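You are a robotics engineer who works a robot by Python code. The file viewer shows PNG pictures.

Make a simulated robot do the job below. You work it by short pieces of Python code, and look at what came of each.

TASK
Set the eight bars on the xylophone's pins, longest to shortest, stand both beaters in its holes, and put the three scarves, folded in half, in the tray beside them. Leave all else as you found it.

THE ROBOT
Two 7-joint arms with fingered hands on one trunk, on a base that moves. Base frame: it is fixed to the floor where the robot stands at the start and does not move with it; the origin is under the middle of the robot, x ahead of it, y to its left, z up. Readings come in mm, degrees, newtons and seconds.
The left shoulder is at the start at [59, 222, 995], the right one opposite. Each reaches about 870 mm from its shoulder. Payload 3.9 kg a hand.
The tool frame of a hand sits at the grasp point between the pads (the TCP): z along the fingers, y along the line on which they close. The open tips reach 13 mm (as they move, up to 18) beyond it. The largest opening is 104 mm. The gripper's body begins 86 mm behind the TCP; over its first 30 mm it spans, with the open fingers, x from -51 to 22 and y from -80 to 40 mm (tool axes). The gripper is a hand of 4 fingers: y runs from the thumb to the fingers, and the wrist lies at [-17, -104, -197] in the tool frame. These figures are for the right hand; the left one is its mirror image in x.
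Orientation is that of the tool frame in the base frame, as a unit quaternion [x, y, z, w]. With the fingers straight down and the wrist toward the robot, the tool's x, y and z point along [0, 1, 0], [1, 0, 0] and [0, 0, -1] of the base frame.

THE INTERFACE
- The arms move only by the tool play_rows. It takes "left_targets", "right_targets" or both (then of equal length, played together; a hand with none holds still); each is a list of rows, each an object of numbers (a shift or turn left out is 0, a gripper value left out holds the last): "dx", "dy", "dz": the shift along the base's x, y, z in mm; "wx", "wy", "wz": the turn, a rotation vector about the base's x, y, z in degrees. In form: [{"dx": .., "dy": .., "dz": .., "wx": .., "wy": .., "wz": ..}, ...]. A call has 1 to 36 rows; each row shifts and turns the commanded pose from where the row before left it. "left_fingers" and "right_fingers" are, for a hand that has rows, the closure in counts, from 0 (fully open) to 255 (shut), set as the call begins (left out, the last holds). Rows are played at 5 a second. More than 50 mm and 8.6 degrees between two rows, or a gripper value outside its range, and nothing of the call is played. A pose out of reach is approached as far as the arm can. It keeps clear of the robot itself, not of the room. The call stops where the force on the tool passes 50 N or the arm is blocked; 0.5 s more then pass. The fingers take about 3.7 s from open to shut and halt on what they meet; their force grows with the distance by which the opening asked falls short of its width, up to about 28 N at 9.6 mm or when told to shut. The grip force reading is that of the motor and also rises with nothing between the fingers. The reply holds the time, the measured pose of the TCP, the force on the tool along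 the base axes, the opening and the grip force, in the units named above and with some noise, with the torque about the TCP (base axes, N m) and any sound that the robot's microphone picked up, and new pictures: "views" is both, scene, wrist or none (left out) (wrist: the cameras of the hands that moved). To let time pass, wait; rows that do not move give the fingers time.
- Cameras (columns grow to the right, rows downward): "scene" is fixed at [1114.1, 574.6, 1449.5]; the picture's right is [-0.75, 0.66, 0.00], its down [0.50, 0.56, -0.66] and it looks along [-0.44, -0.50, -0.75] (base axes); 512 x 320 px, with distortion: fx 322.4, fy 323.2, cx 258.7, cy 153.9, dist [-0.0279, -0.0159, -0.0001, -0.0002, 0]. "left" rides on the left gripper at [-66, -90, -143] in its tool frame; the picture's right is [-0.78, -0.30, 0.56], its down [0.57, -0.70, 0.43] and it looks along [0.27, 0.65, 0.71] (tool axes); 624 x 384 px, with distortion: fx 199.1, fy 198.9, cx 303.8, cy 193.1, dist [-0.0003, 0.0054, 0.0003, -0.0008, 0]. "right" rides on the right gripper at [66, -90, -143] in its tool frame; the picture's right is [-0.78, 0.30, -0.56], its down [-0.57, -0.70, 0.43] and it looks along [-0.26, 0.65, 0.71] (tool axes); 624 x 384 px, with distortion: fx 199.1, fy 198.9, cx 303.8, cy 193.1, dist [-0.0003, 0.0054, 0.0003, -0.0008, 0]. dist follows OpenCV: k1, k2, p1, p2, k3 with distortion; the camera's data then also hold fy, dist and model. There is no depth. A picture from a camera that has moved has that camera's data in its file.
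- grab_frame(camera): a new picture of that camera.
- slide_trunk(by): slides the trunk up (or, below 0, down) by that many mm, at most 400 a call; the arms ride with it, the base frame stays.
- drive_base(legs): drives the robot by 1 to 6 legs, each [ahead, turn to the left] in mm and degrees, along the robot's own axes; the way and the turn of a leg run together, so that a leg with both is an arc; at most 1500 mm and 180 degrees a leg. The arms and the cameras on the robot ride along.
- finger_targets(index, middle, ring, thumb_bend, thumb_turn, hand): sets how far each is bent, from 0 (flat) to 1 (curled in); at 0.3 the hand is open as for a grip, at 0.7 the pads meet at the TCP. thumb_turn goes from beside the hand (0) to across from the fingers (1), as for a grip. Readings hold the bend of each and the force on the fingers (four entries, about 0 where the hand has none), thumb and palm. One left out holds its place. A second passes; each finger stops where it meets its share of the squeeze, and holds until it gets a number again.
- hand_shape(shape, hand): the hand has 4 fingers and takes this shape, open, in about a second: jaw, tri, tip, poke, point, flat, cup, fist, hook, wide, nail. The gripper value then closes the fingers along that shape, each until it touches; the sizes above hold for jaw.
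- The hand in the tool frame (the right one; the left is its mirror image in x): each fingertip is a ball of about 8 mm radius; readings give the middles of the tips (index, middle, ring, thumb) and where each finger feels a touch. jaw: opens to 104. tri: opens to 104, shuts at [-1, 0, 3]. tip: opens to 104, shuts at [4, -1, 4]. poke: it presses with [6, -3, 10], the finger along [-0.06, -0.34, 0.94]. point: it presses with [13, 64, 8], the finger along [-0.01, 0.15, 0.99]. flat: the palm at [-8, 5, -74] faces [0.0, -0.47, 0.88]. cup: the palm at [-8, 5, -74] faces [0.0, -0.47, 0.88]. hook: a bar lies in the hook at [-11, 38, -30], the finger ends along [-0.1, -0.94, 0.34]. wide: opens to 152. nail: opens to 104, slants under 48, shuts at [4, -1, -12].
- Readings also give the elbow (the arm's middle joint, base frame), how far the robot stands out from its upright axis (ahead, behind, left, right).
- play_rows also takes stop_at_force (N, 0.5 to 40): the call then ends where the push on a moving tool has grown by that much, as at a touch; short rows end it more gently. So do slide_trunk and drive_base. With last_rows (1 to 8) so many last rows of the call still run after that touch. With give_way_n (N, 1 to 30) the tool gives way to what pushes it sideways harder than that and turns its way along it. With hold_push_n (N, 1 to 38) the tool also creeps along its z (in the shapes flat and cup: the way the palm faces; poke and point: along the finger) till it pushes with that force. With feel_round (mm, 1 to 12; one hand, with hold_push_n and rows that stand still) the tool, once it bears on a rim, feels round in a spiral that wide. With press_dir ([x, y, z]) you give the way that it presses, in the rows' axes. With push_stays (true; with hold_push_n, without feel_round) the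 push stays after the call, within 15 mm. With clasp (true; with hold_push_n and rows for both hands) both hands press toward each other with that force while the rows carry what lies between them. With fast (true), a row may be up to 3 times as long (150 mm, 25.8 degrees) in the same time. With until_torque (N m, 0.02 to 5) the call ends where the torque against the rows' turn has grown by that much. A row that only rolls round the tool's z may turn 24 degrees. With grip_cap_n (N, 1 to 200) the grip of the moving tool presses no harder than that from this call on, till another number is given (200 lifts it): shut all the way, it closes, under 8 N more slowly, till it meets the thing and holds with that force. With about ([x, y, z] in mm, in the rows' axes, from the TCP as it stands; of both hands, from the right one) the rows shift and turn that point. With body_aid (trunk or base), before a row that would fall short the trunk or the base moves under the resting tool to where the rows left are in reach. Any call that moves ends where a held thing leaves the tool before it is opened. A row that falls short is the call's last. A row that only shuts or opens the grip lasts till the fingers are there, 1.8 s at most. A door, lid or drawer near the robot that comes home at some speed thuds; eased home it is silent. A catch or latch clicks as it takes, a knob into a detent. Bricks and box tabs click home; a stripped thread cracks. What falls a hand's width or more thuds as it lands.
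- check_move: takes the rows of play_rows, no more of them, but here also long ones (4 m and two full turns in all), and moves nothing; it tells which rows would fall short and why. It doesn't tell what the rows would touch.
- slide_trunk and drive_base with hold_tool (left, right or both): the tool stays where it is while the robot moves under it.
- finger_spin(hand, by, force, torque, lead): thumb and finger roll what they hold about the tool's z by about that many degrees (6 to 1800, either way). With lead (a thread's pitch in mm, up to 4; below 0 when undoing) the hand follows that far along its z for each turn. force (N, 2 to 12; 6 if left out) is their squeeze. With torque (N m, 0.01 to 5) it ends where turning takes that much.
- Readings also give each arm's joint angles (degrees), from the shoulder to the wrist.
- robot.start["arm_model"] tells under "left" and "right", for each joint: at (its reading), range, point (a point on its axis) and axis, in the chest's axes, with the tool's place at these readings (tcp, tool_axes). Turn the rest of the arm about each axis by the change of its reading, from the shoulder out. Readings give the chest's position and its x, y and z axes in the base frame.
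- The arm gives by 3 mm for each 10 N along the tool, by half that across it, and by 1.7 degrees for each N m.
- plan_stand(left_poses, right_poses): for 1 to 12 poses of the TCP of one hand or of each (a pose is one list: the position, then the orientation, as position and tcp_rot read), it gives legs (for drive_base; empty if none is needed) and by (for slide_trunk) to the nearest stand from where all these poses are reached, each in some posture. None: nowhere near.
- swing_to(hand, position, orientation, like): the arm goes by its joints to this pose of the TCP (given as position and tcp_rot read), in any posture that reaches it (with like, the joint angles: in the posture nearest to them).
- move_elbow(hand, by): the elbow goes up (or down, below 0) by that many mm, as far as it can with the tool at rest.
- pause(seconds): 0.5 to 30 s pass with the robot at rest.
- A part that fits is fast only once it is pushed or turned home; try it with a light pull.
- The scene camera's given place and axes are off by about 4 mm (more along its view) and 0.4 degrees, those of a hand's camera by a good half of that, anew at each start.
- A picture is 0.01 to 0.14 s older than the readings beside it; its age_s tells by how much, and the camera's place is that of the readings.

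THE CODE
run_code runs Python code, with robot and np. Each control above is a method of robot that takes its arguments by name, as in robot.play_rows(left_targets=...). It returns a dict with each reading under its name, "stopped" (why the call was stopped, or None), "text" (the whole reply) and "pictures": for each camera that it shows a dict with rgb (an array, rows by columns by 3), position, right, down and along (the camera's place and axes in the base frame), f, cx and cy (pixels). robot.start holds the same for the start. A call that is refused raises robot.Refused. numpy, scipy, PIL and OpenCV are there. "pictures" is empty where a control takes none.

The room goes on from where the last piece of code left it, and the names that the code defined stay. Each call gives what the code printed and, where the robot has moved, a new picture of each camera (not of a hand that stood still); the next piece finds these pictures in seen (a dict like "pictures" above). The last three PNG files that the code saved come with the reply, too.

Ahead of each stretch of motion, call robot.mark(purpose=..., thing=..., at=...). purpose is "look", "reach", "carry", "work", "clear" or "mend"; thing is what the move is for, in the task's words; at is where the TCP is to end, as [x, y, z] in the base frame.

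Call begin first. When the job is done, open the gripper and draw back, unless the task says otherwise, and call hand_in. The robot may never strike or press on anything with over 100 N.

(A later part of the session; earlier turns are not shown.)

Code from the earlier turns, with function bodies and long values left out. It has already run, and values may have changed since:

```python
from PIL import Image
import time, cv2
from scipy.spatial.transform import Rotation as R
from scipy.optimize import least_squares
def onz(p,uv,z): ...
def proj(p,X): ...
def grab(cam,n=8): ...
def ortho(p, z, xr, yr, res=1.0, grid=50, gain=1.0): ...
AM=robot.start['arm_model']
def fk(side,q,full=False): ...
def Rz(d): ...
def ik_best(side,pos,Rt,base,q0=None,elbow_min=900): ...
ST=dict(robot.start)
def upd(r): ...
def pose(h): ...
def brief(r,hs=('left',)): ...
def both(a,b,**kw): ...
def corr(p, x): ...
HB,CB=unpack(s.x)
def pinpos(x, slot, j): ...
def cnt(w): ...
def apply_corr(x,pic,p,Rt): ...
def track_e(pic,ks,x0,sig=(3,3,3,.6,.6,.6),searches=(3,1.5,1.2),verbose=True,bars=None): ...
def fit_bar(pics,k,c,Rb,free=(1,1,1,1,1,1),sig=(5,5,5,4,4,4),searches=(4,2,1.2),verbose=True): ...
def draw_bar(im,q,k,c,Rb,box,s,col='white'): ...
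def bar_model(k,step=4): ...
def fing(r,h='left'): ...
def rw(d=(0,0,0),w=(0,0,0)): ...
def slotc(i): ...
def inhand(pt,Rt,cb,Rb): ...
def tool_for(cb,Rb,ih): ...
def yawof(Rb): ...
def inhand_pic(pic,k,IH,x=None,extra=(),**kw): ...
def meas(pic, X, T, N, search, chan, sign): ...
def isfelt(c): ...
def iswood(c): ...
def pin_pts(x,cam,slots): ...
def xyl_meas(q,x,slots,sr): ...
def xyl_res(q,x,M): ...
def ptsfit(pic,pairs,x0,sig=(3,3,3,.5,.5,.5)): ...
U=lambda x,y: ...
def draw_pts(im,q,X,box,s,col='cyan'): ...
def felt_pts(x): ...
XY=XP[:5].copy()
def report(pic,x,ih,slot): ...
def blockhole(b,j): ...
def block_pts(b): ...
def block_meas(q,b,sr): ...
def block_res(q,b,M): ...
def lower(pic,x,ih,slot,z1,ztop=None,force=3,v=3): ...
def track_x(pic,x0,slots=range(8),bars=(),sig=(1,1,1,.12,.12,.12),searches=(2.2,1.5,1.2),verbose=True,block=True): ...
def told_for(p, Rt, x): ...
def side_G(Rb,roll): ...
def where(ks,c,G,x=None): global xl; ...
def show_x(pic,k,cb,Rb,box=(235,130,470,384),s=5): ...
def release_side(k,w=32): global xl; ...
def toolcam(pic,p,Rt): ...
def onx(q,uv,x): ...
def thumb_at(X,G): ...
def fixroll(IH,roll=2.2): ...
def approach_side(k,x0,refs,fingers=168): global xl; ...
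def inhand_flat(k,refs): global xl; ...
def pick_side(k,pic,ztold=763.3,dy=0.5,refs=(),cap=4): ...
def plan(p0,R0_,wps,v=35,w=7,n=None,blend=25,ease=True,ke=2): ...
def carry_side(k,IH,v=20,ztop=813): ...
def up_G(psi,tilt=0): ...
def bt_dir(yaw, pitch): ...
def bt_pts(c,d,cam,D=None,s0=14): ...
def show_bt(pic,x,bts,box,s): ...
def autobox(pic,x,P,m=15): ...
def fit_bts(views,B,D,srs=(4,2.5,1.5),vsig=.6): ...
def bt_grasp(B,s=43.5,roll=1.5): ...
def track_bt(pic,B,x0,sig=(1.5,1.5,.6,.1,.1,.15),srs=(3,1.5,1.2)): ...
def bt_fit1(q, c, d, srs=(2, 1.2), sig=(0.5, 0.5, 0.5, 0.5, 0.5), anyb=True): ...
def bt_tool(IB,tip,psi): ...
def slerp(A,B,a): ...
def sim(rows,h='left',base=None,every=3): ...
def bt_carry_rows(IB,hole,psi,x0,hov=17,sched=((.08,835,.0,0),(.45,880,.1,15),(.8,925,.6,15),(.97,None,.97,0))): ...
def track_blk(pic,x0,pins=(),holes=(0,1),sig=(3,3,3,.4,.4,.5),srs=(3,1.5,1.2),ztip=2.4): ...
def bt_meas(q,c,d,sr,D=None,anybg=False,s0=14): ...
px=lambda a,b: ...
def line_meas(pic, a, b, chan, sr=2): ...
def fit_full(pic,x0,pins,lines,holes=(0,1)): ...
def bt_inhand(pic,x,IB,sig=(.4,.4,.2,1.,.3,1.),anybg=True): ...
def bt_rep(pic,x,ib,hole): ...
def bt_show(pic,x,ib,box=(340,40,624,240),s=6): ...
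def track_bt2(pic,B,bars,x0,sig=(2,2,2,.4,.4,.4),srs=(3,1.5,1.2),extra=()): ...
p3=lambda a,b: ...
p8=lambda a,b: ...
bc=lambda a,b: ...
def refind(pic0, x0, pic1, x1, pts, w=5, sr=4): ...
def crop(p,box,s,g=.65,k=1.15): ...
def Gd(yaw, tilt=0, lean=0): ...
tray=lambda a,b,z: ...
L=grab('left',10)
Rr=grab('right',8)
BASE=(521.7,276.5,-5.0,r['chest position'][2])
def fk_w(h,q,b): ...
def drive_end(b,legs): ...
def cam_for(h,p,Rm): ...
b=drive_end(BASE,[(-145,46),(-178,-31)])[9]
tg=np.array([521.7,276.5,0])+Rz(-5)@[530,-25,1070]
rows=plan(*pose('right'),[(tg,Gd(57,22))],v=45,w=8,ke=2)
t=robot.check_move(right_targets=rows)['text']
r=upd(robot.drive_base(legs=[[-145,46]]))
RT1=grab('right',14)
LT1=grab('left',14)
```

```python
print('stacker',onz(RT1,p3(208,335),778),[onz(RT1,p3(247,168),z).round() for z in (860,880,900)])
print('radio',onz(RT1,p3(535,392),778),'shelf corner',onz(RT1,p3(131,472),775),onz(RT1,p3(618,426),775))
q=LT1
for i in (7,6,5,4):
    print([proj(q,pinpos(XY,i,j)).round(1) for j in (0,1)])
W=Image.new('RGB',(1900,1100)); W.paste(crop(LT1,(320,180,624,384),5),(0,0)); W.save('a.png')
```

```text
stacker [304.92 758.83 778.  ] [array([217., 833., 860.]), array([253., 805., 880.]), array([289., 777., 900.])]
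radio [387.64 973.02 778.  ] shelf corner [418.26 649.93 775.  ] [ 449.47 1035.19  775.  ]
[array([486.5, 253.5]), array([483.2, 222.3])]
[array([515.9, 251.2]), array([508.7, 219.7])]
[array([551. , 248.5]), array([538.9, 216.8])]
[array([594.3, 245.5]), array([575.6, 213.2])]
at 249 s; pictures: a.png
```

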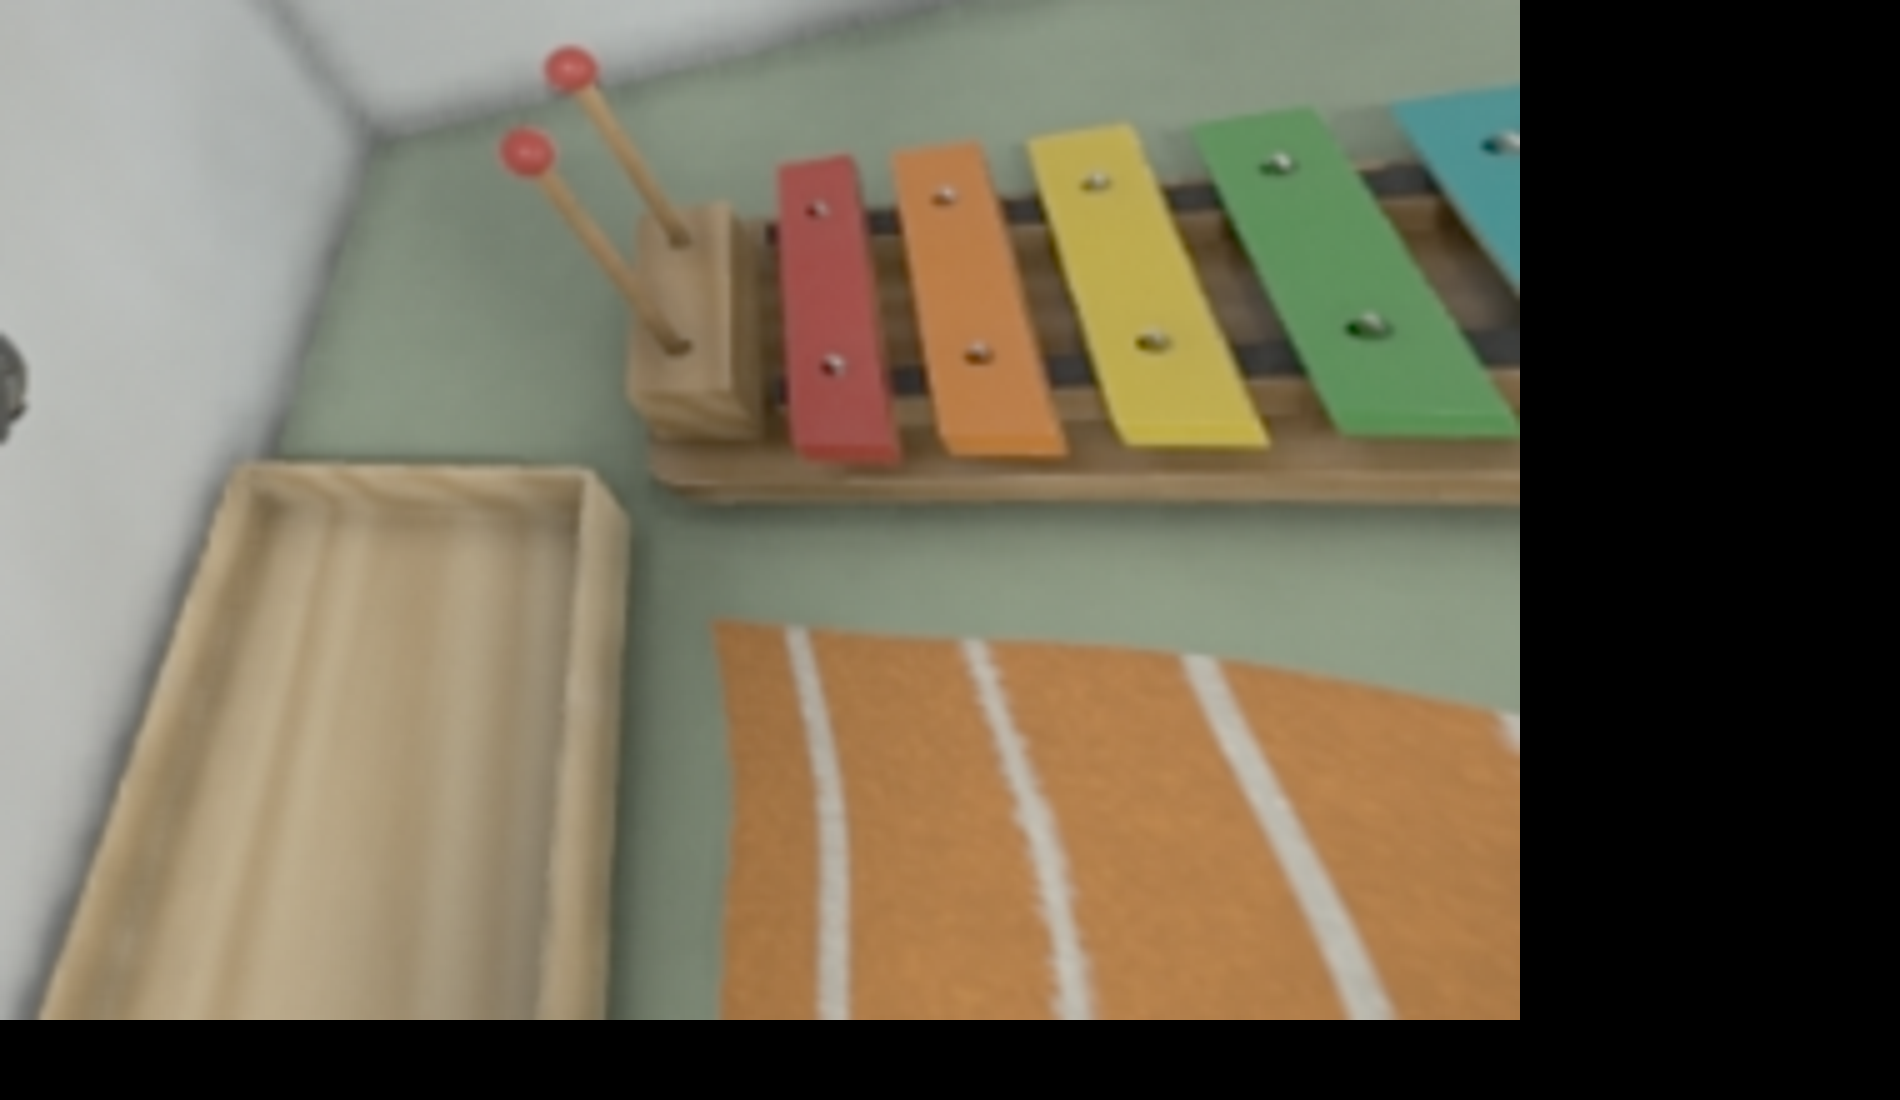

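```python
p5=lambda a,b: np.array([320+a/5-.5,180+b/5-.5])
pp=[(pinpos(XY,7,0),p5(833,364)),(pinpos(XY,7,1),p5(818,208)),(pinpos(XY,6,0),p5(978,351)),(pinpos(XY,6,1),p5(945,194)),(pinpos(XY,5,0),p5(1153,339)),(pinpos(XY,5,1),p5(1097,180)),(pinpos(XY,4,0),p5(1368,322)),(pinpos(XY,4,1),p5(1279,162))]
pp=[(X-[0,0,1.5],uv) for X,uv in pp]+[(np.array([940.5,809,779.5]),p5(586,474))]
xlt=ptsfit(LT1,pp,np.zeros(6),sig=(3,3,3,.6,.6,.6)); ql=corr(LT1,xlt)
oc=onz(ql,p5(714,619),746); print('orange far-left corner',oc)
pr_=[(pinpos(XY,7,0),p3(896,946)),(pinpos(XY,7,1),p3(987,1033)),(pinpos(XY,6,0),p3(879,1003)),(pinpos(XY,6,1),p3(973,1092)),(pinpos(XY,5,0),p3(860,1074))]
pr_=[(X-[0,0,1.5],uv) for X,uv in pr_]+[(oc,p3(809,841)),(np.array([622,516,746.]),p3(92,907)),(np.array([619,551,746.]),p3(204,836))]
xrt=ptsfit(RT1,pr_,np.zeros(6),sig=(3,3,3,.6,.6,.6)); qr=corr(RT1,xrt)
W=Image.new('RGB',(1960,1400))
W.paste(ortho(ql,779.5,(600,1000),(780,1060),0.6,20,1.5),(0,0)); W.paste(ortho(qr,779.5,(600,1000),(780,1060),0.6,20,1.5),(480,0)); W.paste(ortho(ql,750,(600,1000),(780,1060),0.6,20,1.5),(960,0)); W.paste(ortho(qr,750,(600,1000),(780,1060),0.6,20,1.5),(1440,0))
W.paste(ortho(qr,746,(580,960),(500,840),0.55,20,1.5),(0,690)); W.paste(ortho(ql,746,(580,960),(500,840),0.55,20,1.5),(640,690)); W.save('a.png')
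```

```text
pts [-0.36 -2.14 -0.91  0.03  0.25  0.29] [[-0.1, -0.1], [-0.1, 0.0], [0.2, 0.1], [-0.1, 0.2], [0.2, -0.2], [-0.4, -0.0], [0.3, 0.2], [-0.2, 0.0], [0.1, -0.3]]
orange far-left corner [895.05 777.   746.  ]
pts [ 0.12  0.01 -0.23  0.09  0.12  0.32] [[0.0, 0.5], [-0.4, -0.3], [0.3, 0.5], [-0.1, -0.2], [0.2, -0.2], [0.4, -0.2], [0.7, -0.6], [-1.1, 0.6]]
at 249 s; pictures: a.png
```

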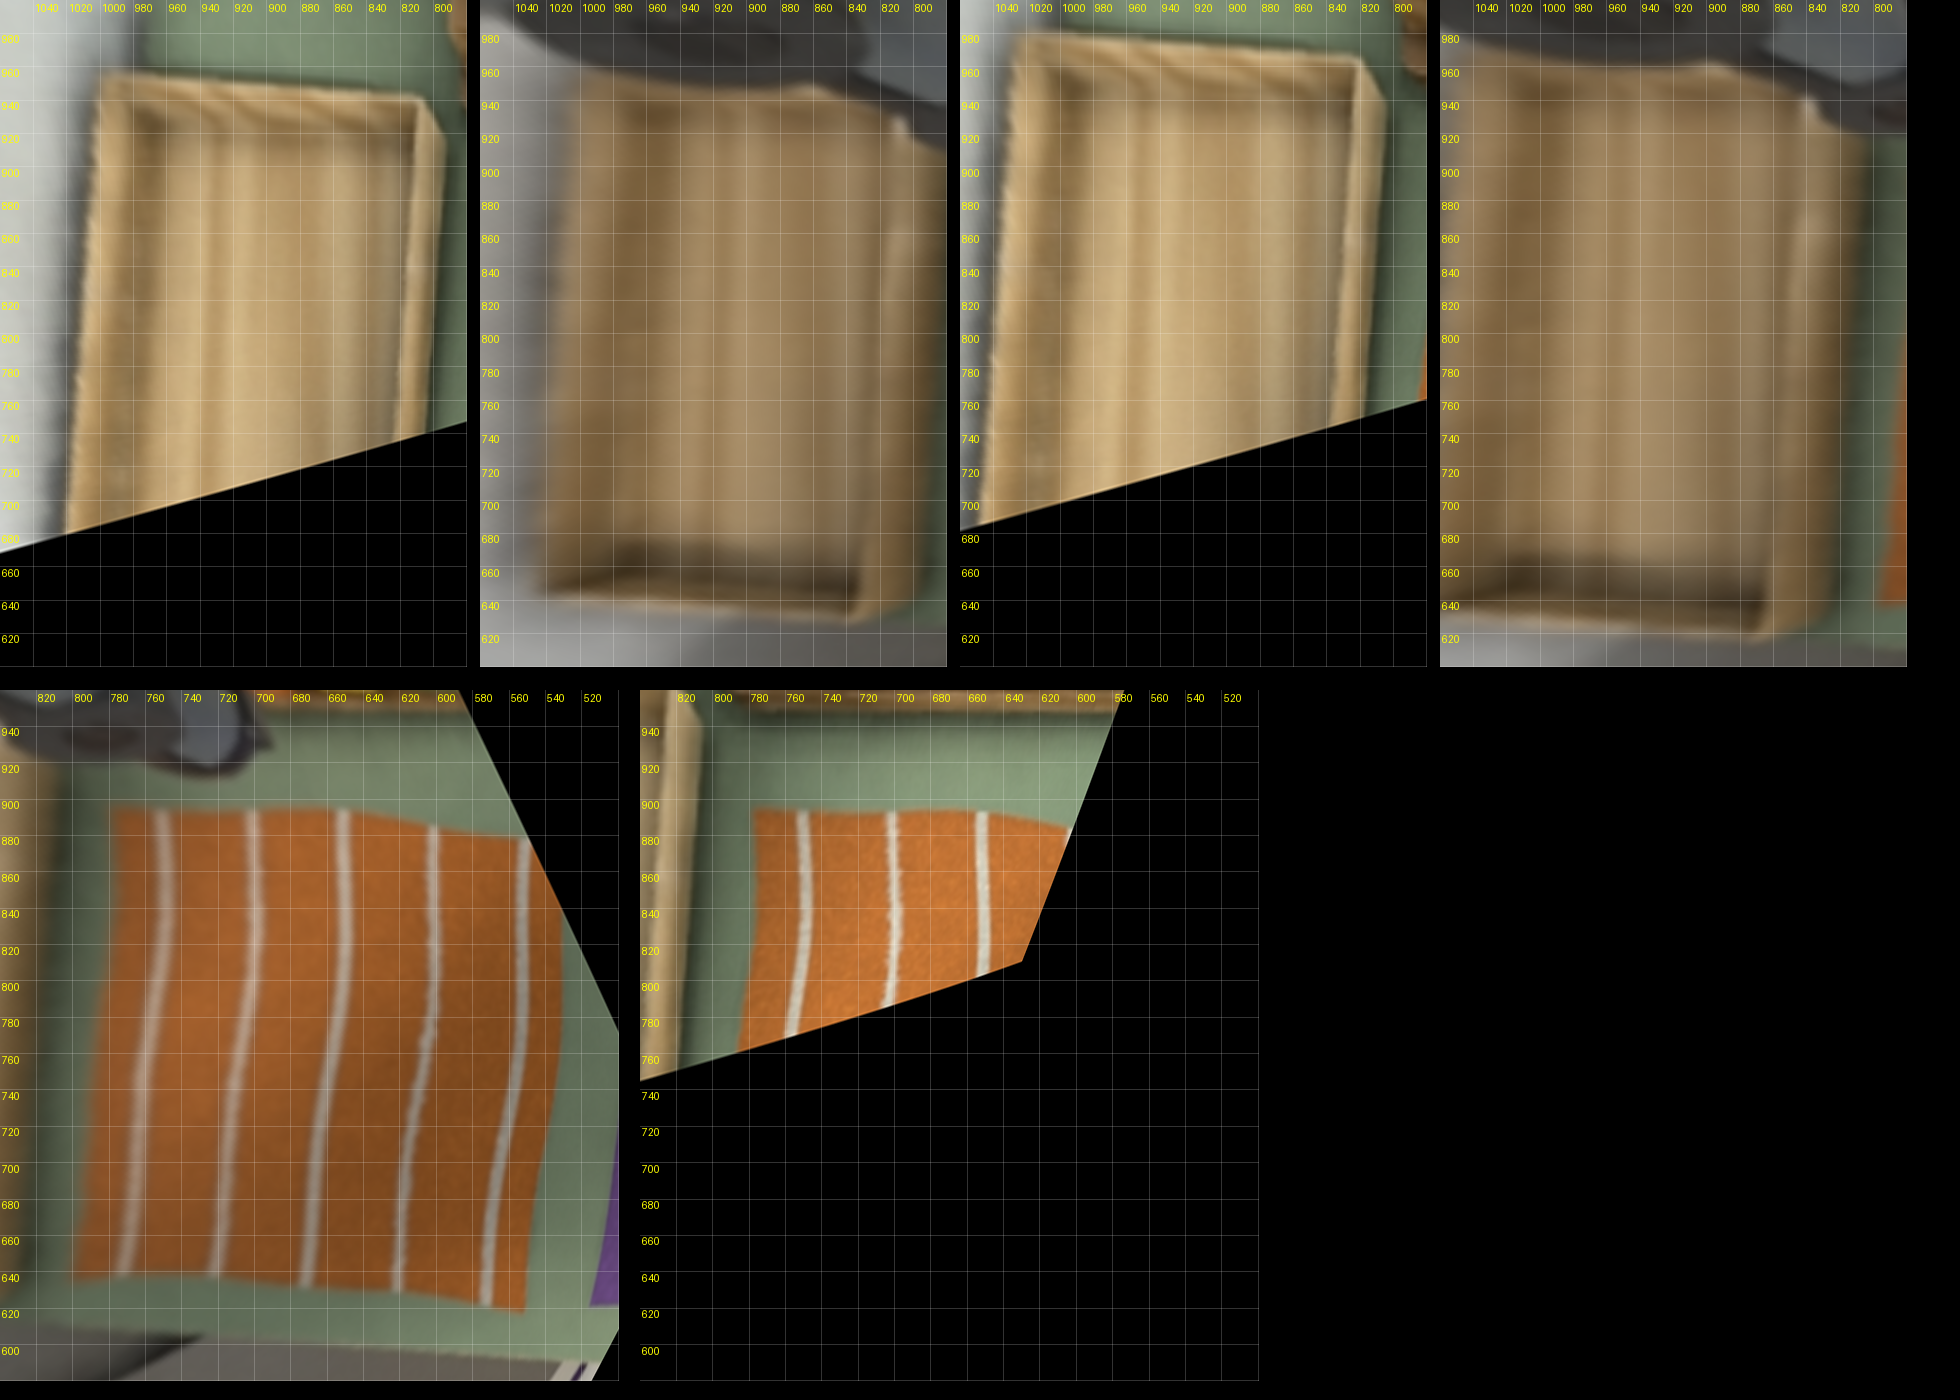

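```python
r=upd(robot.drive_base(legs=[[-176,-30]])); brief(r,('left','right')); print(r['chest position'],r['robot x, y, heading'],r['chest axes'][0])
def base_now(): c=ST['chest position']; a=ST['chest axes'][0]; return (c[0],c[1],float(np.degrees(np.arctan2(a[1],a[0]))),c[2])
BASE=base_now(); print(BASE)
S2=grab('scene',16); RT2=grab('right',10); LT2=grab('left',10)
ortho(corr(S2,CB['S0']),746,(560,920),(200,560),0.4,20,1.7).save('a.png')
```

```text
t 250.6 stopped None
 left p [ 766.5  457.  1138.4] F [0.  0.  0.4] T [0.   0.03 0.01] w 24.7 g 0.0 q [ 21.  83. -27. 137.  16. -48.  74.] elb [ 290.  681. 1190.]
 right p [ 754.7  226.6 1069.3] F [ 0.   0.5 -0.4] T [ 0.   -0.01 -0.02] w 103.8 g 0.1 q [-58. 147.  50. 121.  72.   7.  36.] elb [ 524. -187. 1378.]
[228.6, 161.2, 1221.5] [229.0, 163.9, 9.8] [0.9856, 0.169, -0.0017]
(228.6, 161.2, 9.729837466954315, 1221.5)
at 251 s; pictures: scene, right, left, a.png
```

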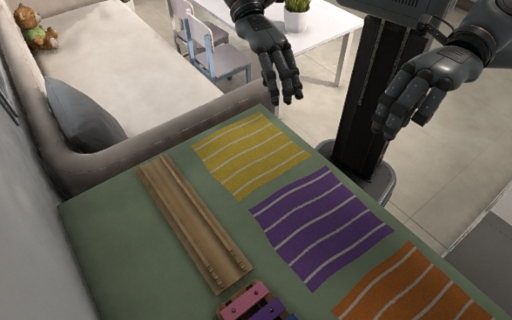

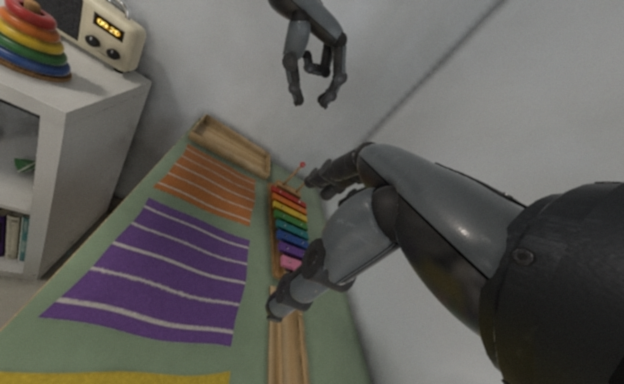

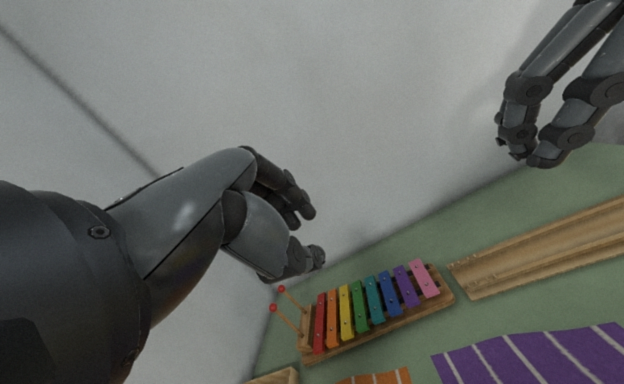

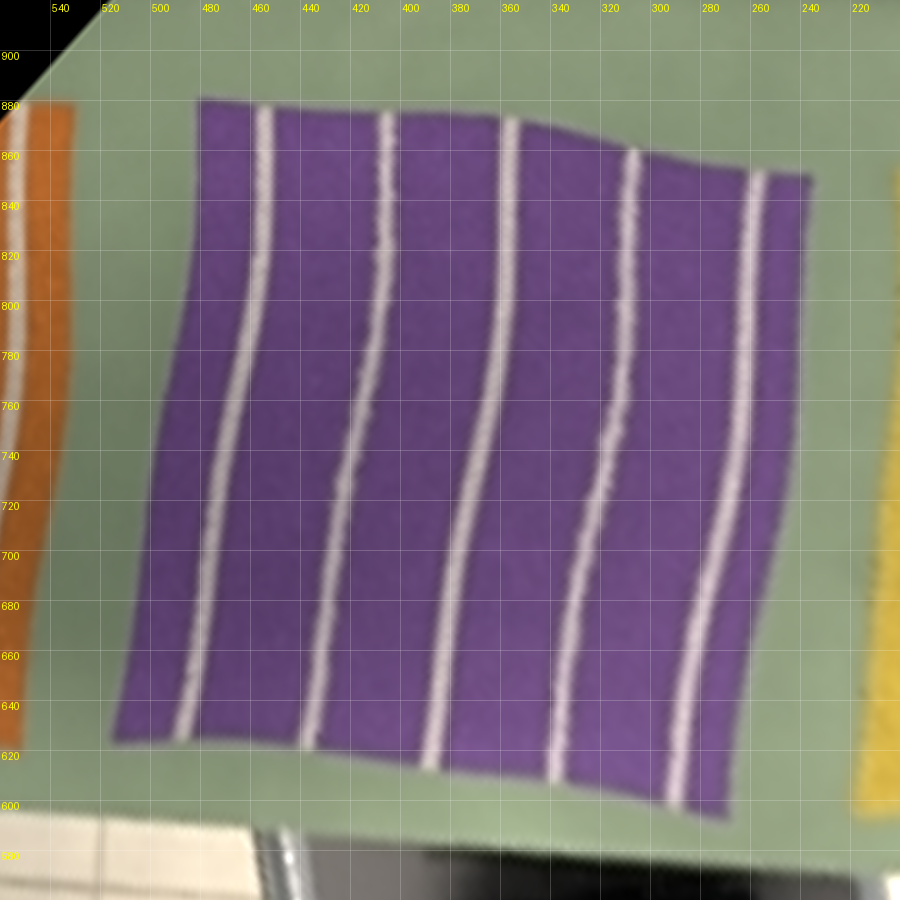

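```python
PL,PR=np.array([749.5,469.5,0]),np.array([724.6,277,0]); GP=Gd(-7.3,0.7)
zh=np.array([0,0,785.])
a,b=both([(PL+zh+[0,0,70],GP),(PL+zh,GP)],[(PR+zh+[0,-8,70],GP),(PR+zh,GP)],v=40,w=8,ke=3)
t=robot.check_move(left_targets=a,right_targets=b)['text']; print(len(a),t[:600])
assert t.startswith('every')
robot.mark(purpose='reach',thing='purple scarf',at=[724.6,277.,759.])
r=upd(robot.hand_shape(shape='tri',hand='right'))
r=upd(robot.play_rows(left_targets=a,right_targets=b,left_fingers=cnt(64),right_fingers=cnt(64))); brief(r,('left','right')); fing(r); fing(r,'right')
L=grab('left',10); Rr=grab('right',10); S=grab('scene',10)
W=Image.new('RGB',(1872,1200)); W.paste(crop(L,(0,0,624,384),1).resize((936,576)),(0,0)); W.paste(crop(Rr,(0,0,624,384),1).resize((936,576)),(936,0)); W.paste(crop(S,(220,110,430,300),3),(0,590)); W.save('a.png')
```

```text
15 right hand would fall short: row 2, 3, 4, 5, 6, 7, 8, 9, 10, 11, 12, 13, 14, 15 (row 2: joint 1, 2 at its end (1 is at the shoulder); short by 11.0 mm and 4.0 degrees; another posture of the arm reaches the last pose; with body_aid the robot looks for a place from which the rows are in reach)
left fingertips at the last pose, as now bent (base frame): [[766.0, 457.0, 783.0], [769.0, 477.0, 783.0], [744.0, 499.0, 840.0], [727.0, 471.0, 783.0]]
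right fingertips at the last pose, as now bent (base frame): [[783.0, 281.0, 783.0], [781.0, 258.0, 782.0], [778.0, 234.0, 786.0], [664.0, 284.0, 784.0]]
Traceback (most recent call last):
  File "code137", line 5, in <module>
    assert t.startswith('every')
           ~~~~~~~~~~~~^^^^^^^^^
AssertionError
at 251 s; pictures: scene
```

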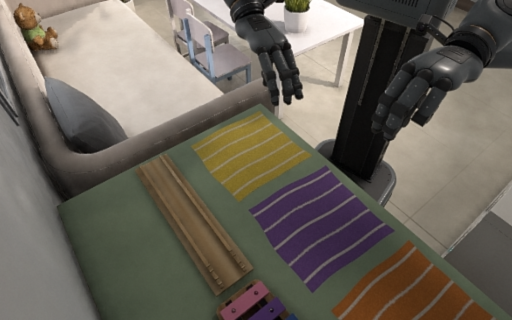

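```python
q0=np.array(ST['right_joint angles']); p0,_=pose('right')
for z in (900,850):
  for guess in ([20,40,-50,100,10,-70,80],[0,70,-20,100,40,-60,50],[-20,70,10,100,50,-60,30]):
    tg=PR+[0,-8,z]; q1,e,el,m=ik_best('right',tg,GP,BASE,guess,elbow_min=950)
    F=[fk_w('right',q0+a*(q1-q0),BASE) for a in np.linspace(0,1,21)]; Ts=np.array([f[0] for f in F]); d=(tg-p0)/np.linalg.norm(tg-p0)
    print(z,q1.round(),el.round(),round(m),'dev',np.linalg.norm((Ts-p0)-np.outer((Ts-p0)@d,d),axis=1).max().round(),Ts.min(0).round(),Ts.max(0).round())
```

```text
900 [ 79.  36. -97. 115.  40. -87. 123.] [ 641.  -69. 1199.] 28 dev 360.0 [ 725. -126.  898.] [ 875.  269. 1117.]
900 [  89.   35. -105.  115.   45.  -81.  129.] [ 645.  -51. 1245.] 29 dev 341.0 [ 725. -107.  900.] [ 876.  269. 1123.]
900 [  89.   35. -105.  115.   45.  -81.  129.] [ 645.  -51. 1245.] 29 dev 341.0 [ 725. -107.  900.] [ 876.  269. 1123.]
850 [  75.   32. -101.  109.   35.  -83.  125.] [ 637.  -60. 1173.] 32 dev 390.0 [ 725. -147.  847.] [ 878.  269. 1111.]
850 [  81.   32. -106.  110.   38.  -80.  129.] [ 642.  -48. 1199.] 34 dev 379.0 [ 725. -135.  849.] [ 878.  269. 1114.]
850 [  79.   32. -104.  110.   37.  -81.  128.] [ 641.  -52. 1191.] 34 dev 382.0 [ 725. -139.  848.] [ 878.  269. 1113.]
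at 251 s; pictures: none, as the robot has not moved
```

```python
p0,R0_=pose('right'); res=[]
for dv,f in (([0,-60,0],.5),([0,-100,30],.5),([60,0,-60],0),([0,0,-150],0),([80,40,-120],.2),([-40,-80,40],.6),([0,0,0],.6),([80,0,0],.4),([0,-150,0],.7)):
    rows=plan(p0,R0_,[(p0+dv,slerp(R0_,GP,f)),(PR+zh+[0,-8,70],GP),(PR+zh,GP)],v=40,w=8,ke=3)
    print(dv,f,len(rows),robot.check_move(right_targets=rows)['text'].split('\n')[0][:170])
# self-motion of the elbow with the tool at rest
q=q0.copy()
for i in range(400):
    T,A,pts,axs=fk('right',q,True); J=np.r_[np.cross(axs,T-pts).T/300,axs.T]; n=np.linalg.svd(J)[2][-1]
    de=fk('right',q+.1*n,True)[2][3]-pts[3]; n=-n*np.sign(de[2]); q=q+n
    if i%25==0: print(q.round(),fk_w('right',q,BASE)[2][3].round())
```

```text
[0, -60, 0] 0.5 16 right hand would fall short: row 2, 3, 4, 9, 10, 11, 12, 13, 14, 15, 16 (row 2: joint 1 at its end (1 is at the shoulder); short by 3.0 mm and 3.0 degrees; another postur
[0, -100, 30] 0.5 17 right hand would fall short: row 10, 11, 12, 13, 14, 15, 16, 17 (row 10: joint 1, 2 at its end (1 is at the shoulder); short by 39.0 mm and 6.0 degrees; another posture o
[60, 0, -60] 0 18 right hand would fall short: row 2, 3, 4, 5, 6, 7, 8, 9, 10, 11, 12, 13, 14, 15, 16, 17, 18 (row 2: joint 1, 2 at its end (1 is at the shoulder); short by 10.0 mm and 0.0
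[0, 0, -150] 0 19 right hand would fall short: row 3, 4, 5, 6, 7, 8, 9, 10, 11, 12, 13, 14, 15, 16, 17, 18, 19 (row 3: joint 1, 2 at its end (1 is at the shoulder); short by 29.0 mm and 0.
[80, 40, -120] 0.2 17 right hand would fall short: row 2, 3, 4, 5, 6, 7, 8, 9, 10, 11, 12, 13, 14, 15, 16, 17 (row 2: joint 1, 2 at its end (1 is at the shoulder); short by 12.0 mm and 1.0 deg
[-40, -80, 40] 0.6 18 right hand would fall short: row 2, 10, 11, 12, 13, 14, 15, 16, 17, 18 (row 2: joint 1 at its end (1 is at the shoulder); short by 4.0 mm and 2.0 degrees; another posture
[0, 0, 0] 0.6 17 right hand would fall short: row 2, 3, 4, 5, 9, 10, 11, 12, 13, 14, 15, 16, 17 (row 2: joint 1 at its end (1 is at the shoulder); short by 1.0 mm and 3.0 degrees; another
[80, 0, 0] 0.4 15 right hand would fall short: row 2, 3, 5, 6, 7, 8, 9, 10, 11, 12, 13, 14, 15 (row 2: joint 1, 2 at its end (1 is at the shoulder); short by 3.0 mm and 2.0 degrees; anothe
[0, -150, 0] 0.7 20 right hand would fall short: row 12, 13, 14, 15, 16, 17, 18, 19, 20 (row 12: joint 1, 2 at its end (1 is at the shoulder); short by 15.0 mm and 1.0 degrees; another postu
[-59. 147.  50. 121.  71.   7.  36.] [ 526. -187. 1377.]
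[-65. 144.  55. 119.  53.   6.  50.] [ 529. -199. 1360.]
[-70. 143.  58. 117.  34.   7.  66.] [ 531. -206. 1347.]
[-75. 143.  62. 113.  16.   9.  81.] [ 533. -211. 1335.]
[-81. 142.  68. 110.  -1.  11.  97.] [ 534. -216. 1321.]
[-88. 142.  76. 106. -18.  14. 111.] [ 536. -221. 1305.]
[-97. 142.  87. 104. -34.  17. 123.] [ 537. -226. 1285.]
[-107.  143.  100.  102.  -49.   22.  134.] [ 536. -230. 1260.]
[-119.  146.  114.  100.  -62.   28.  141.] [ 535. -232. 1230.]
[-130.  151.  129.  100.  -75.   36.  147.] [ 530. -228. 1191.]
[-141.  159.  144.  100.  -86.   45.  149.] [ 522. -215. 1144.]
[-149.  170.  158.  101.  -97.   56.  149.] [ 509. -187. 1092.]
[-155.  184.  169.  102. -108.   68.  146.] [ 493. -141. 1046.]
[-157.  199.  179.  103. -119.   79.  140.] [ 474.  -81. 1013.]
[-158.  214.  189.  104. -131.   90.  133.] [ 456.  -13. 1000.]
[-158.  215.  190.  104. -133.   91.  132.] [ 453.   -5. 1000.]
at 251 s; pictures: scene
```

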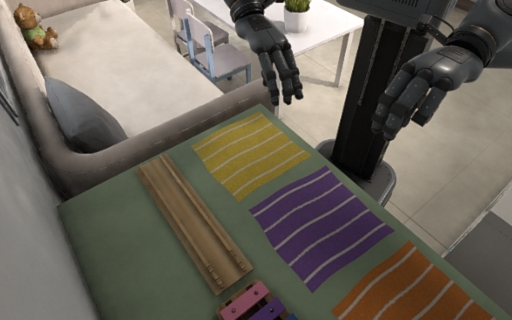

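```python
def manifold(h,q,steps=160,st=1.5):
    out=[q.copy()]; rg=np.array(AM[h]['range']); T0,A0=fk(h,q)
    for sg in (1,-1):
        qq=q.copy(); prev=None
        for i in range(steps):
            T,A,pts,axs=fk(h,qq,True); J=np.r_[np.cross(axs,T-pts).T/300,axs.T]; n=np.linalg.svd(J)[2][-1]
            if prev is None: n=n*np.sign(n[0])*sg
            elif n@prev<0: n=-n
            e=np.r_[(T0-T)/300,R.from_matrix(A0@A.T).as_rotvec()]; qq=qq+st*n+np.degrees(np.linalg.pinv(J)@e); prev=n
            if (qq<rg[:,0]+3).any() or (qq>rg[:,1]-3).any(): break
            out.append(qq.copy()) if sg>0 else out.insert(0,qq.copy())
    return np.array(out)
tg=PR+[0,-8,880]; q1,e,el,m=ik_best('right',tg,GP,BASE,[20,40,-50,100,10,-70,80],elbow_min=950)
for q1 in manifold('right',q1)[::10]:
    F=[fk_w('right',q0+a*(q1-q0),BASE) for a in np.linspace(0,1,21)]; Ts=np.array([f[0] for f in F]); d=(tg-p0)/np.linalg.norm(tg-p0)
    print(q1.round(),F[-1][2][3].round(),'dev',np.linalg.norm((Ts-p0)-np.outer((Ts-p0)@d,d),axis=1).max().round(),Ts.min(0).round(),Ts.max(0).round())
```

```text
[  4. -20. -36.  95. -43. -85.  48.] [356.  74. 958.] dev 588.0 [ 725. -338.  730.] [ 890.  269. 1117.]
[  9. -12. -40.  97. -36. -90.  54.] [385.  44. 950.] dev 571.0 [ 725. -321.  747.] [ 890.  269. 1114.]
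[ 14.  -5. -45.  99. -28. -94.  60.] [415.  16. 948.] dev 552.0 [ 725. -303.  763.] [ 889.  269. 1111.]
[ 20.   2. -49. 100. -20. -97.  67.] [447. -10. 954.] dev 533.0 [ 725. -283.  778.] [ 888.  269. 1108.]
[ 25.   9. -54. 102. -11. -99.  75.] [479. -33. 967.] dev 513.0 [ 725. -264.  793.] [ 886.  269. 1106.]
[  31.   15.  -59.  104.   -3. -100.   82.] [511. -53. 985.] dev 492.0 [ 725. -245.  808.] [ 884.  269. 1104.]
[  37.   21.  -65.  106.    4. -100.   90.] [ 541.  -68. 1010.] dev 471.0 [ 725. -225.  822.] [ 882.  269. 1104.]
[ 44.  25. -71. 108.  12. -99.  97.] [ 568.  -78. 1040.] dev 449.0 [ 725. -205.  836.] [ 880.  269. 1104.]
[ 52.  29. -77. 109.  19. -97. 104.] [ 593.  -83. 1074.] dev 429.0 [ 725. -186.  849.] [ 878.  269. 1105.]
[ 60.  32. -84. 111.  26. -94. 111.] [ 613.  -82. 1111.] dev 410.0 [ 725. -166.  862.] [ 877.  269. 1107.]
[ 69.  34. -91. 112.  32. -90. 118.] [ 629.  -76. 1150.] dev 391.0 [ 725. -149.  872.] [ 876.  269. 1110.]
[ 77.  34. -99. 113.  38. -85. 124.] [ 640.  -65. 1190.] dev 371.0 [ 725. -133.  878.] [ 876.  269. 1114.]
[  86.   33. -106.  113.   43.  -80.  130.] [ 645.  -48. 1230.] dev 355.0 [ 725. -116.  880.] [ 877.  269. 1120.]
[  95.   31. -114.  114.   48.  -74.  135.] [ 644.  -26. 1269.] dev 337.0 [ 717. -102.  880.] [ 878.  278. 1125.]
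[ 104.   28. -121.  114.   52.  -67.  140.] [ 636.   -0. 1305.] dev 321.0 [703. -88. 879.] [ 880.  300. 1132.]
[ 112.   23. -127.  114.   56.  -60.  146.] [ 622.   30. 1337.] dev 306.0 [679. -74. 876.] [ 883.  330. 1139.]
[ 119.   18. -133.  114.   59.  -52.  151.] [ 601.   63. 1363.] dev 290.0 [650. -63. 871.] [ 884.  363. 1147.]
[ 126.   11. -139.  114.   62.  -44.  156.] [ 574.   98. 1382.] dev 278.0 [610. -53. 863.] [ 885.  398. 1155.]
[ 133.    4. -143.  114.   64.  -35.  162.] [ 543.  132. 1393.] dev 267.0 [568. -43. 855.] [ 885.  430. 1164.]
at 251 s; pictures: none, as the robot has not moved
```

```python
robot.mark(purpose='reach',thing='purple scarf',at=[724.6,277.,759.])
tg=PR+[0,-8,900]
try:
    r=upd(robot.swing_to(hand='right',position=[float(v) for v in tg],orientation=[float(v) for v in R.from_matrix(GP).as_quat()],like=[50,30,-75,111,18,-98,102])); brief(r,('right',))
except robot.Refused as e: print('refused',e)
```

```text
t 255.0 stopped None
 right p [724.8 269.4 899.5] F [-0.3 -0.2 -0.2] T [ 0.03 -0.06  0.02] w 103.8 g 0.1 q [  49.   27.  -72.  110.   17. -100.  100.] elb [ 583.  -80. 1060.]
at 255 s; pictures: scene, right
```

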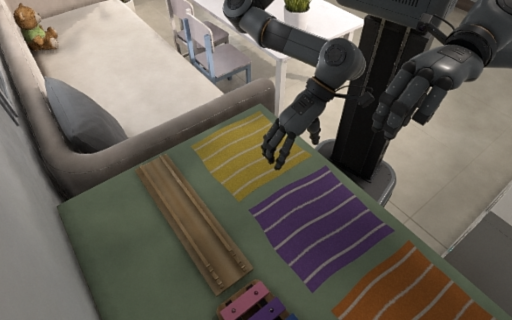

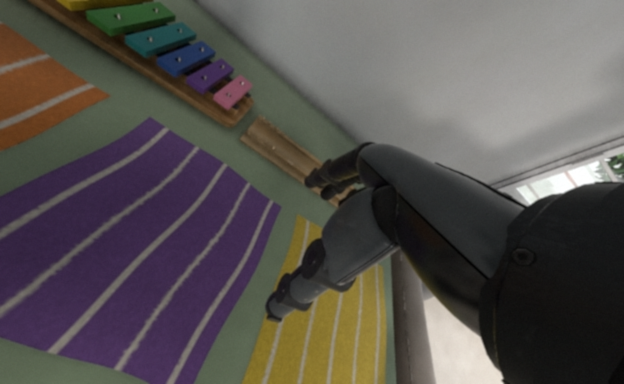

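```python
zh=np.array([0,0,780.])
a,b=both([(PL+zh+[0,0,70],GP),(PL+zh,GP)],[(PR+zh+[0,0,40],GP),(PR+zh,GP)],v=40,w=8,ke=3)
t=robot.check_move(left_targets=a,right_targets=b)['text']; print(len(a),t[:100])
assert t.startswith('every')
r=upd(robot.hand_shape(shape='tri',hand='right'))
r=upd(robot.play_rows(left_targets=a,right_targets=b,left_fingers=cnt(64),right_fingers=cnt(64))); brief(r,('left','right')); fing(r); fing(r,'right')
def views3(box=(220,110,430,300),s=4,n=10):
    global L,Rr,S
    L=grab('left',n); Rr=grab('right',n); S=grab('scene',n)
    W=Image.new('RGB',(1872,590+(box[3]-box[1])*s)); W.paste(crop(L,(0,0,624,384),3).resize((936,576),Image.LANCZOS),(0,0)); W.paste(crop(Rr,(0,0,624,384),3).resize((936,576),Image.LANCZOS),(936,0)); W.paste(crop(S,box,s),(0,590)); W.save('a.png')
views3(); LP0,RP0=L,Rr
```

```text
12 every row is in reach
left fingertips at the last pose, as now bent (base frame): [[768.0, 458.0, 77
t 258.7 stopped None
 left p [749.3 468.7 779.9] F [0.7 0.5 0.9] T [-0.06  0.16 -0.05] w 63.4 g 0.2 q [ 25.  59. -58. 103.  26. -40.  48.] elb [ 341.  635. 1081.]
 right p [725.1 276.9 780.7] F [-0.4  0.3  0. ] T [-0.03 -0.05 -0.03] w 63.5 g 0.1 q [ 44.  22. -81.  94.   9. -86. 105.] elb [ 560.  -66. 1030.]
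 ff [0.0, 0.0, 0.0, 0.1, 0.0, 0.0] tips [[-9.4, 38.9, 4.4], [10.4, 38.7, 4.6], [29.3, -7.6, -53.7], [-0.9, -40.6, 3.0]] touch None
 ff [0.0, 0.0, 0.1, 0.0, 0.0, 0.1] tips [[10.0, 38.8, 3.9], [-11.1, 39.6, 4.4], [-30.1, -6.9, -53.8], [0.1, -41.1, 3.1]] touch None
at 259 s; pictures: scene, right, left, a.png
```

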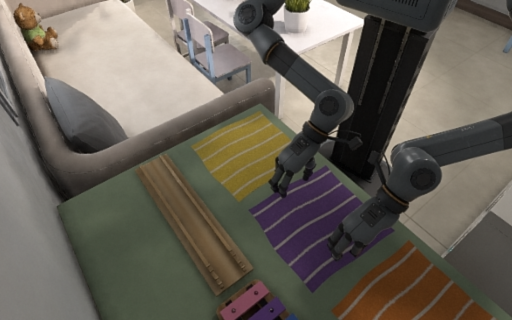

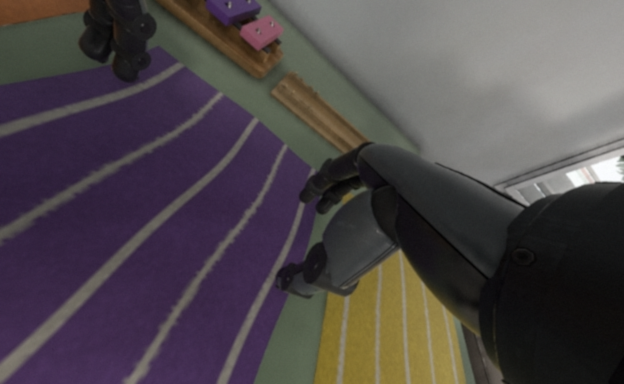

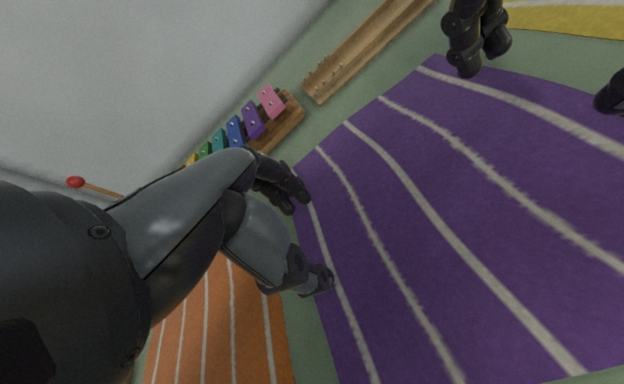

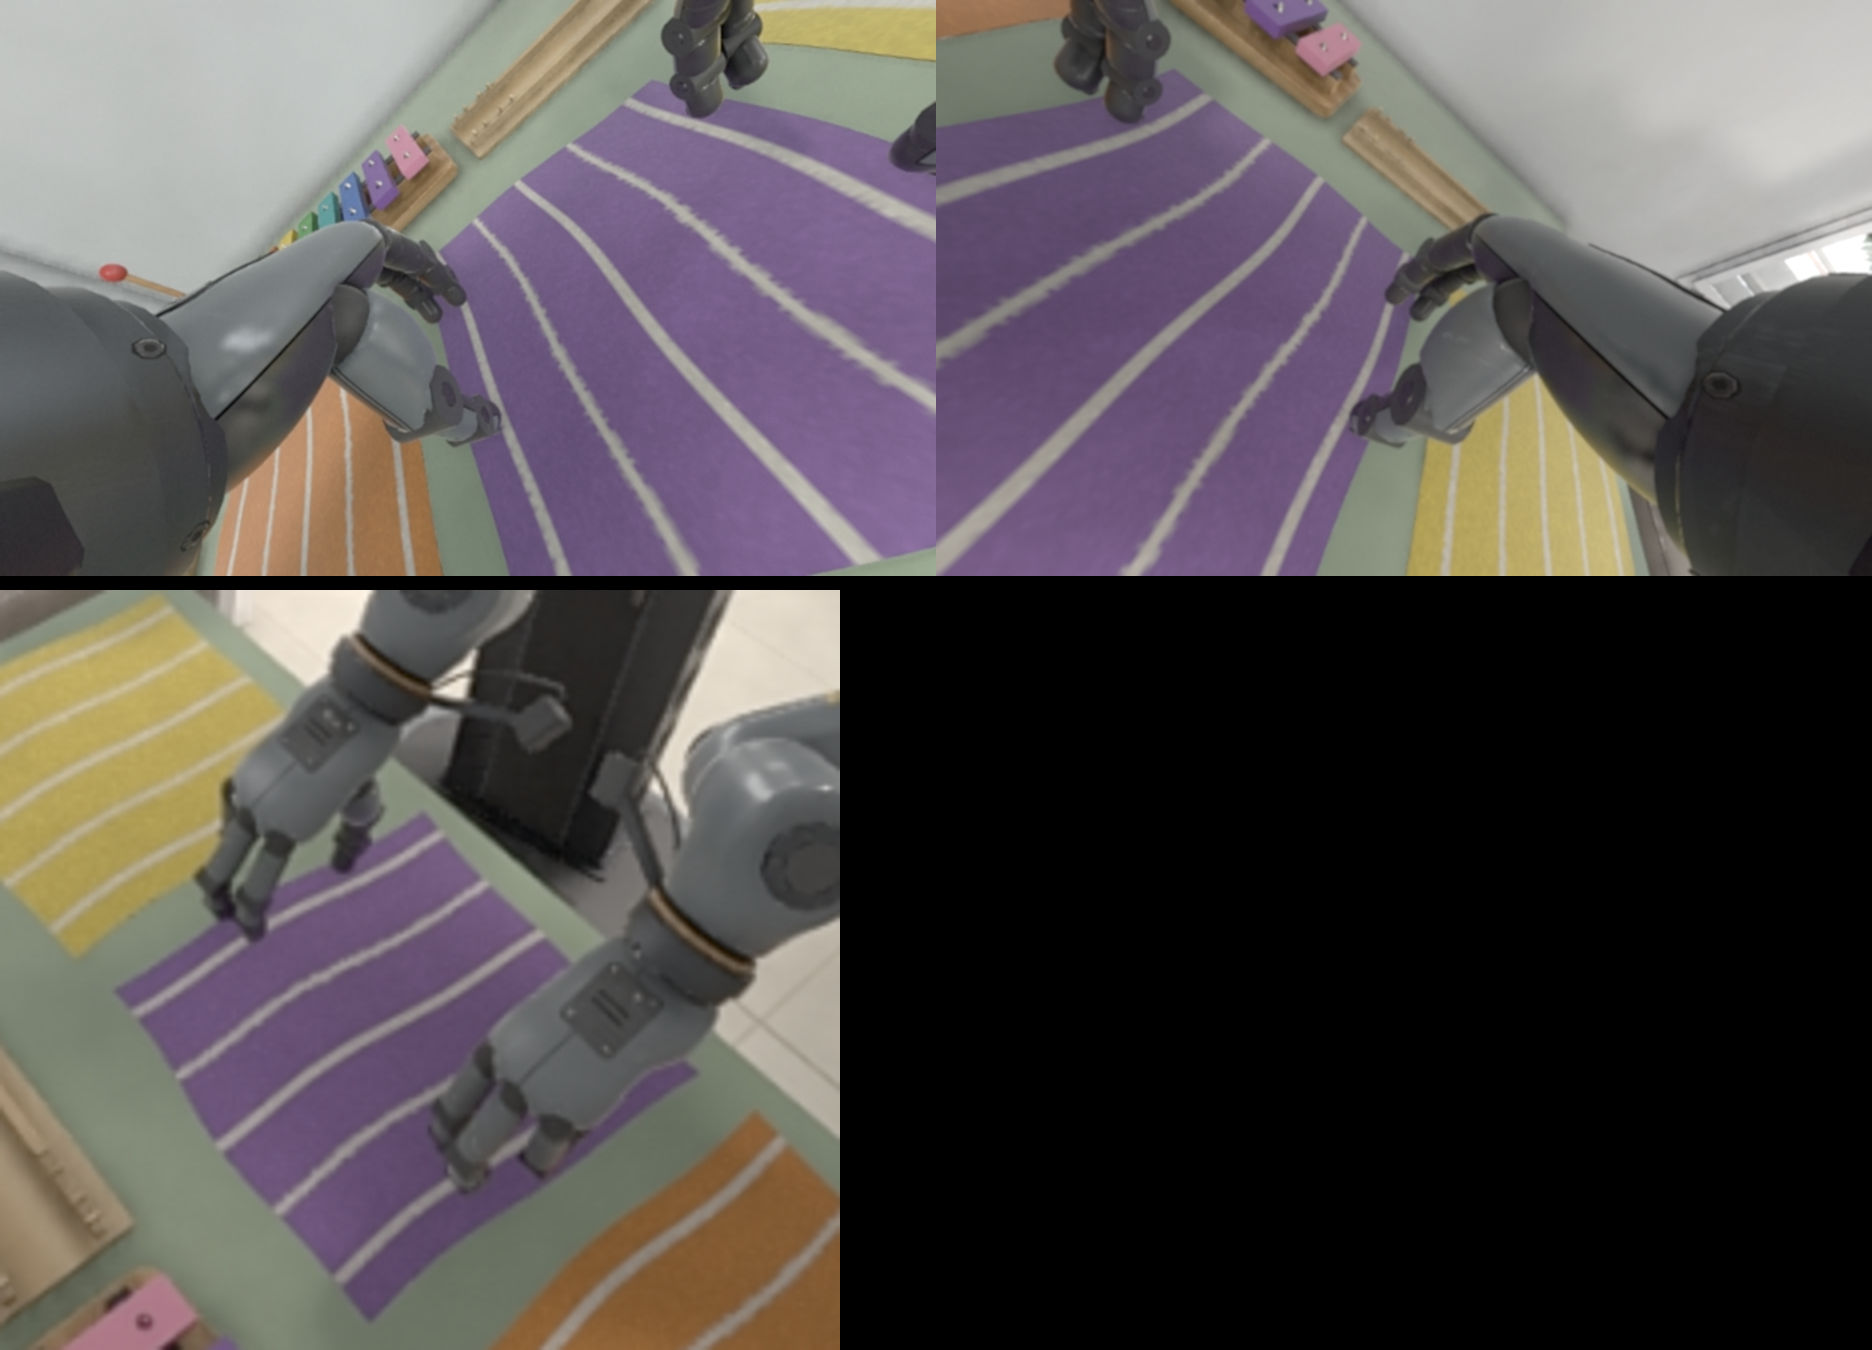

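```python
from scipy.ndimage import gaussian_filter, map_coordinates
def cls_map(rgb,k):
    c=np.asarray(rgb,float)+3; s=c.sum(-1); r,g,b=c[...,0]/s,c[...,1]/s,c[...,2]/s
    return {'purple':(r+b)/2-g,'yellow':(r+g)/2-b,'orange':r-b}[k]
def reg_cloth(pic,ref,k,xr_,yr_,x0=None,z=746.5,sig=(4,4,4,.6,.6,.6),mask=None):
    # match the stripes and edges of a flat scarf between a corrected reference picture and this one
    xs,ys=np.meshgrid(np.arange(*xr_,2.),np.arange(*yr_,2.),indexing='ij'); X=np.c_[xs.ravel(),ys.ravel(),np.full(xs.size,z)]
    def look(p,m):
        uv=proj(p,X); ok=(uv[:,0]>2)&(uv[:,0]<m.shape[1]-3)&(uv[:,1]>2)&(uv[:,1]<m.shape[0]-3)&((X-p['position'])@p['along']>30)
        return map_coordinates(m,[uv[:,1],uv[:,0]],order=1,mode='nearest').reshape(xs.shape),ok.reshape(xs.shape)
    A,oa=look(ref,cls_map(ref['rgb'],k)); m=cls_map(pic['rgb'],k); x=np.zeros(6) if x0 is None else np.array(x0,float); x00=x.copy()
    rgb=np.asarray(pic['rgb'],float); free=(rgb.mean(-1)>50)|(m>.05)
    if mask is not None: free&=~mask
    for sg in (3,1.5,.8):
        fr,ob=look(corr(pic,x),free.astype(float)); ok=gaussian_filter((oa&ob&(fr>.99)).astype(float),sg+1)>.97
        hp=lambda Z: gaussian_filter(Z,sg)-gaussian_filter(Z,sg+3)
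        a=hp(A)[ok]; a/=a.std()
        def f(x):
            b=hp(look(corr(pic,x),m)[0])[ok]; return np.r_[(b/b.std()-a)*.25,(x-x00)/np.array(sig)]
        s=least_squares(f,x,loss='soft_l1',f_scale=.25,diff_step=None,x_scale=1,jac='3-point'); x=s.x
    print('reg',x,'n',ok.sum(),'res %.2f'%(s.fun[:-6].std()*4)); return x
def hand_mask(h):
    m=np.zeros((384,624),np.uint8); poly=np.array([[0,170],[100,195],[190,150],[250,135],[320,185],[345,300],[260,310],[160,384],[0,384]])
    other=np.array([[430,0],[624,0],[624,125],[590,125],[500,90],[440,90]])
    if h=='right': poly[:,0]=608-poly[:,0]; poly[poly[:,0]>600,0]=624; other[:,0]=608-other[:,0]
    cv2.fillPoly(m,[poly.astype(np.int32),other.astype(np.int32)],1); return m>0
REF=corr(S2,CB['S0'])
xl=reg_cloth(L,REF,'purple',(580,900),(225,525),mask=hand_mask('left')); xr=reg_cloth(Rr,REF,'purple',(580,900),(225,525),mask=hand_mask('right'))
for h,pic,x,P_ in (('left',L,xl,PL),('right',Rr,xr,PR)):
    pt,Rt=apply_corr(x,pic,*pose(h)); print(h,pt-P_,'turn in tool axes',np.degrees(R.from_matrix(GP.T@Rt).as_rotvec()))
W=Image.new('RGB',(1830,680))
for i,p in enumerate((REF,corr(L,xl),corr(Rr,xr))): W.paste(ortho(p,746.5,(570,910),(220,525),0.5,20,1.6),(610*i,0))
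W.save('a.png')
```

```text
reg [ 0.02 -4.23  2.93  0.2   0.3   0.05] n 12369 res 0.30
reg [ 5.65 -3.15 -0.55 -0.27 -0.08 -0.17] n 11613 res 0.30
left [ -0.97  -4.44 782.51] turn in tool axes [ 0.31  0.45 -0.13]
right [  6.12  -4.17 780.63] turn in tool axes [-0.22 -0.21  0.09]
at 259 s; pictures: a.png
```

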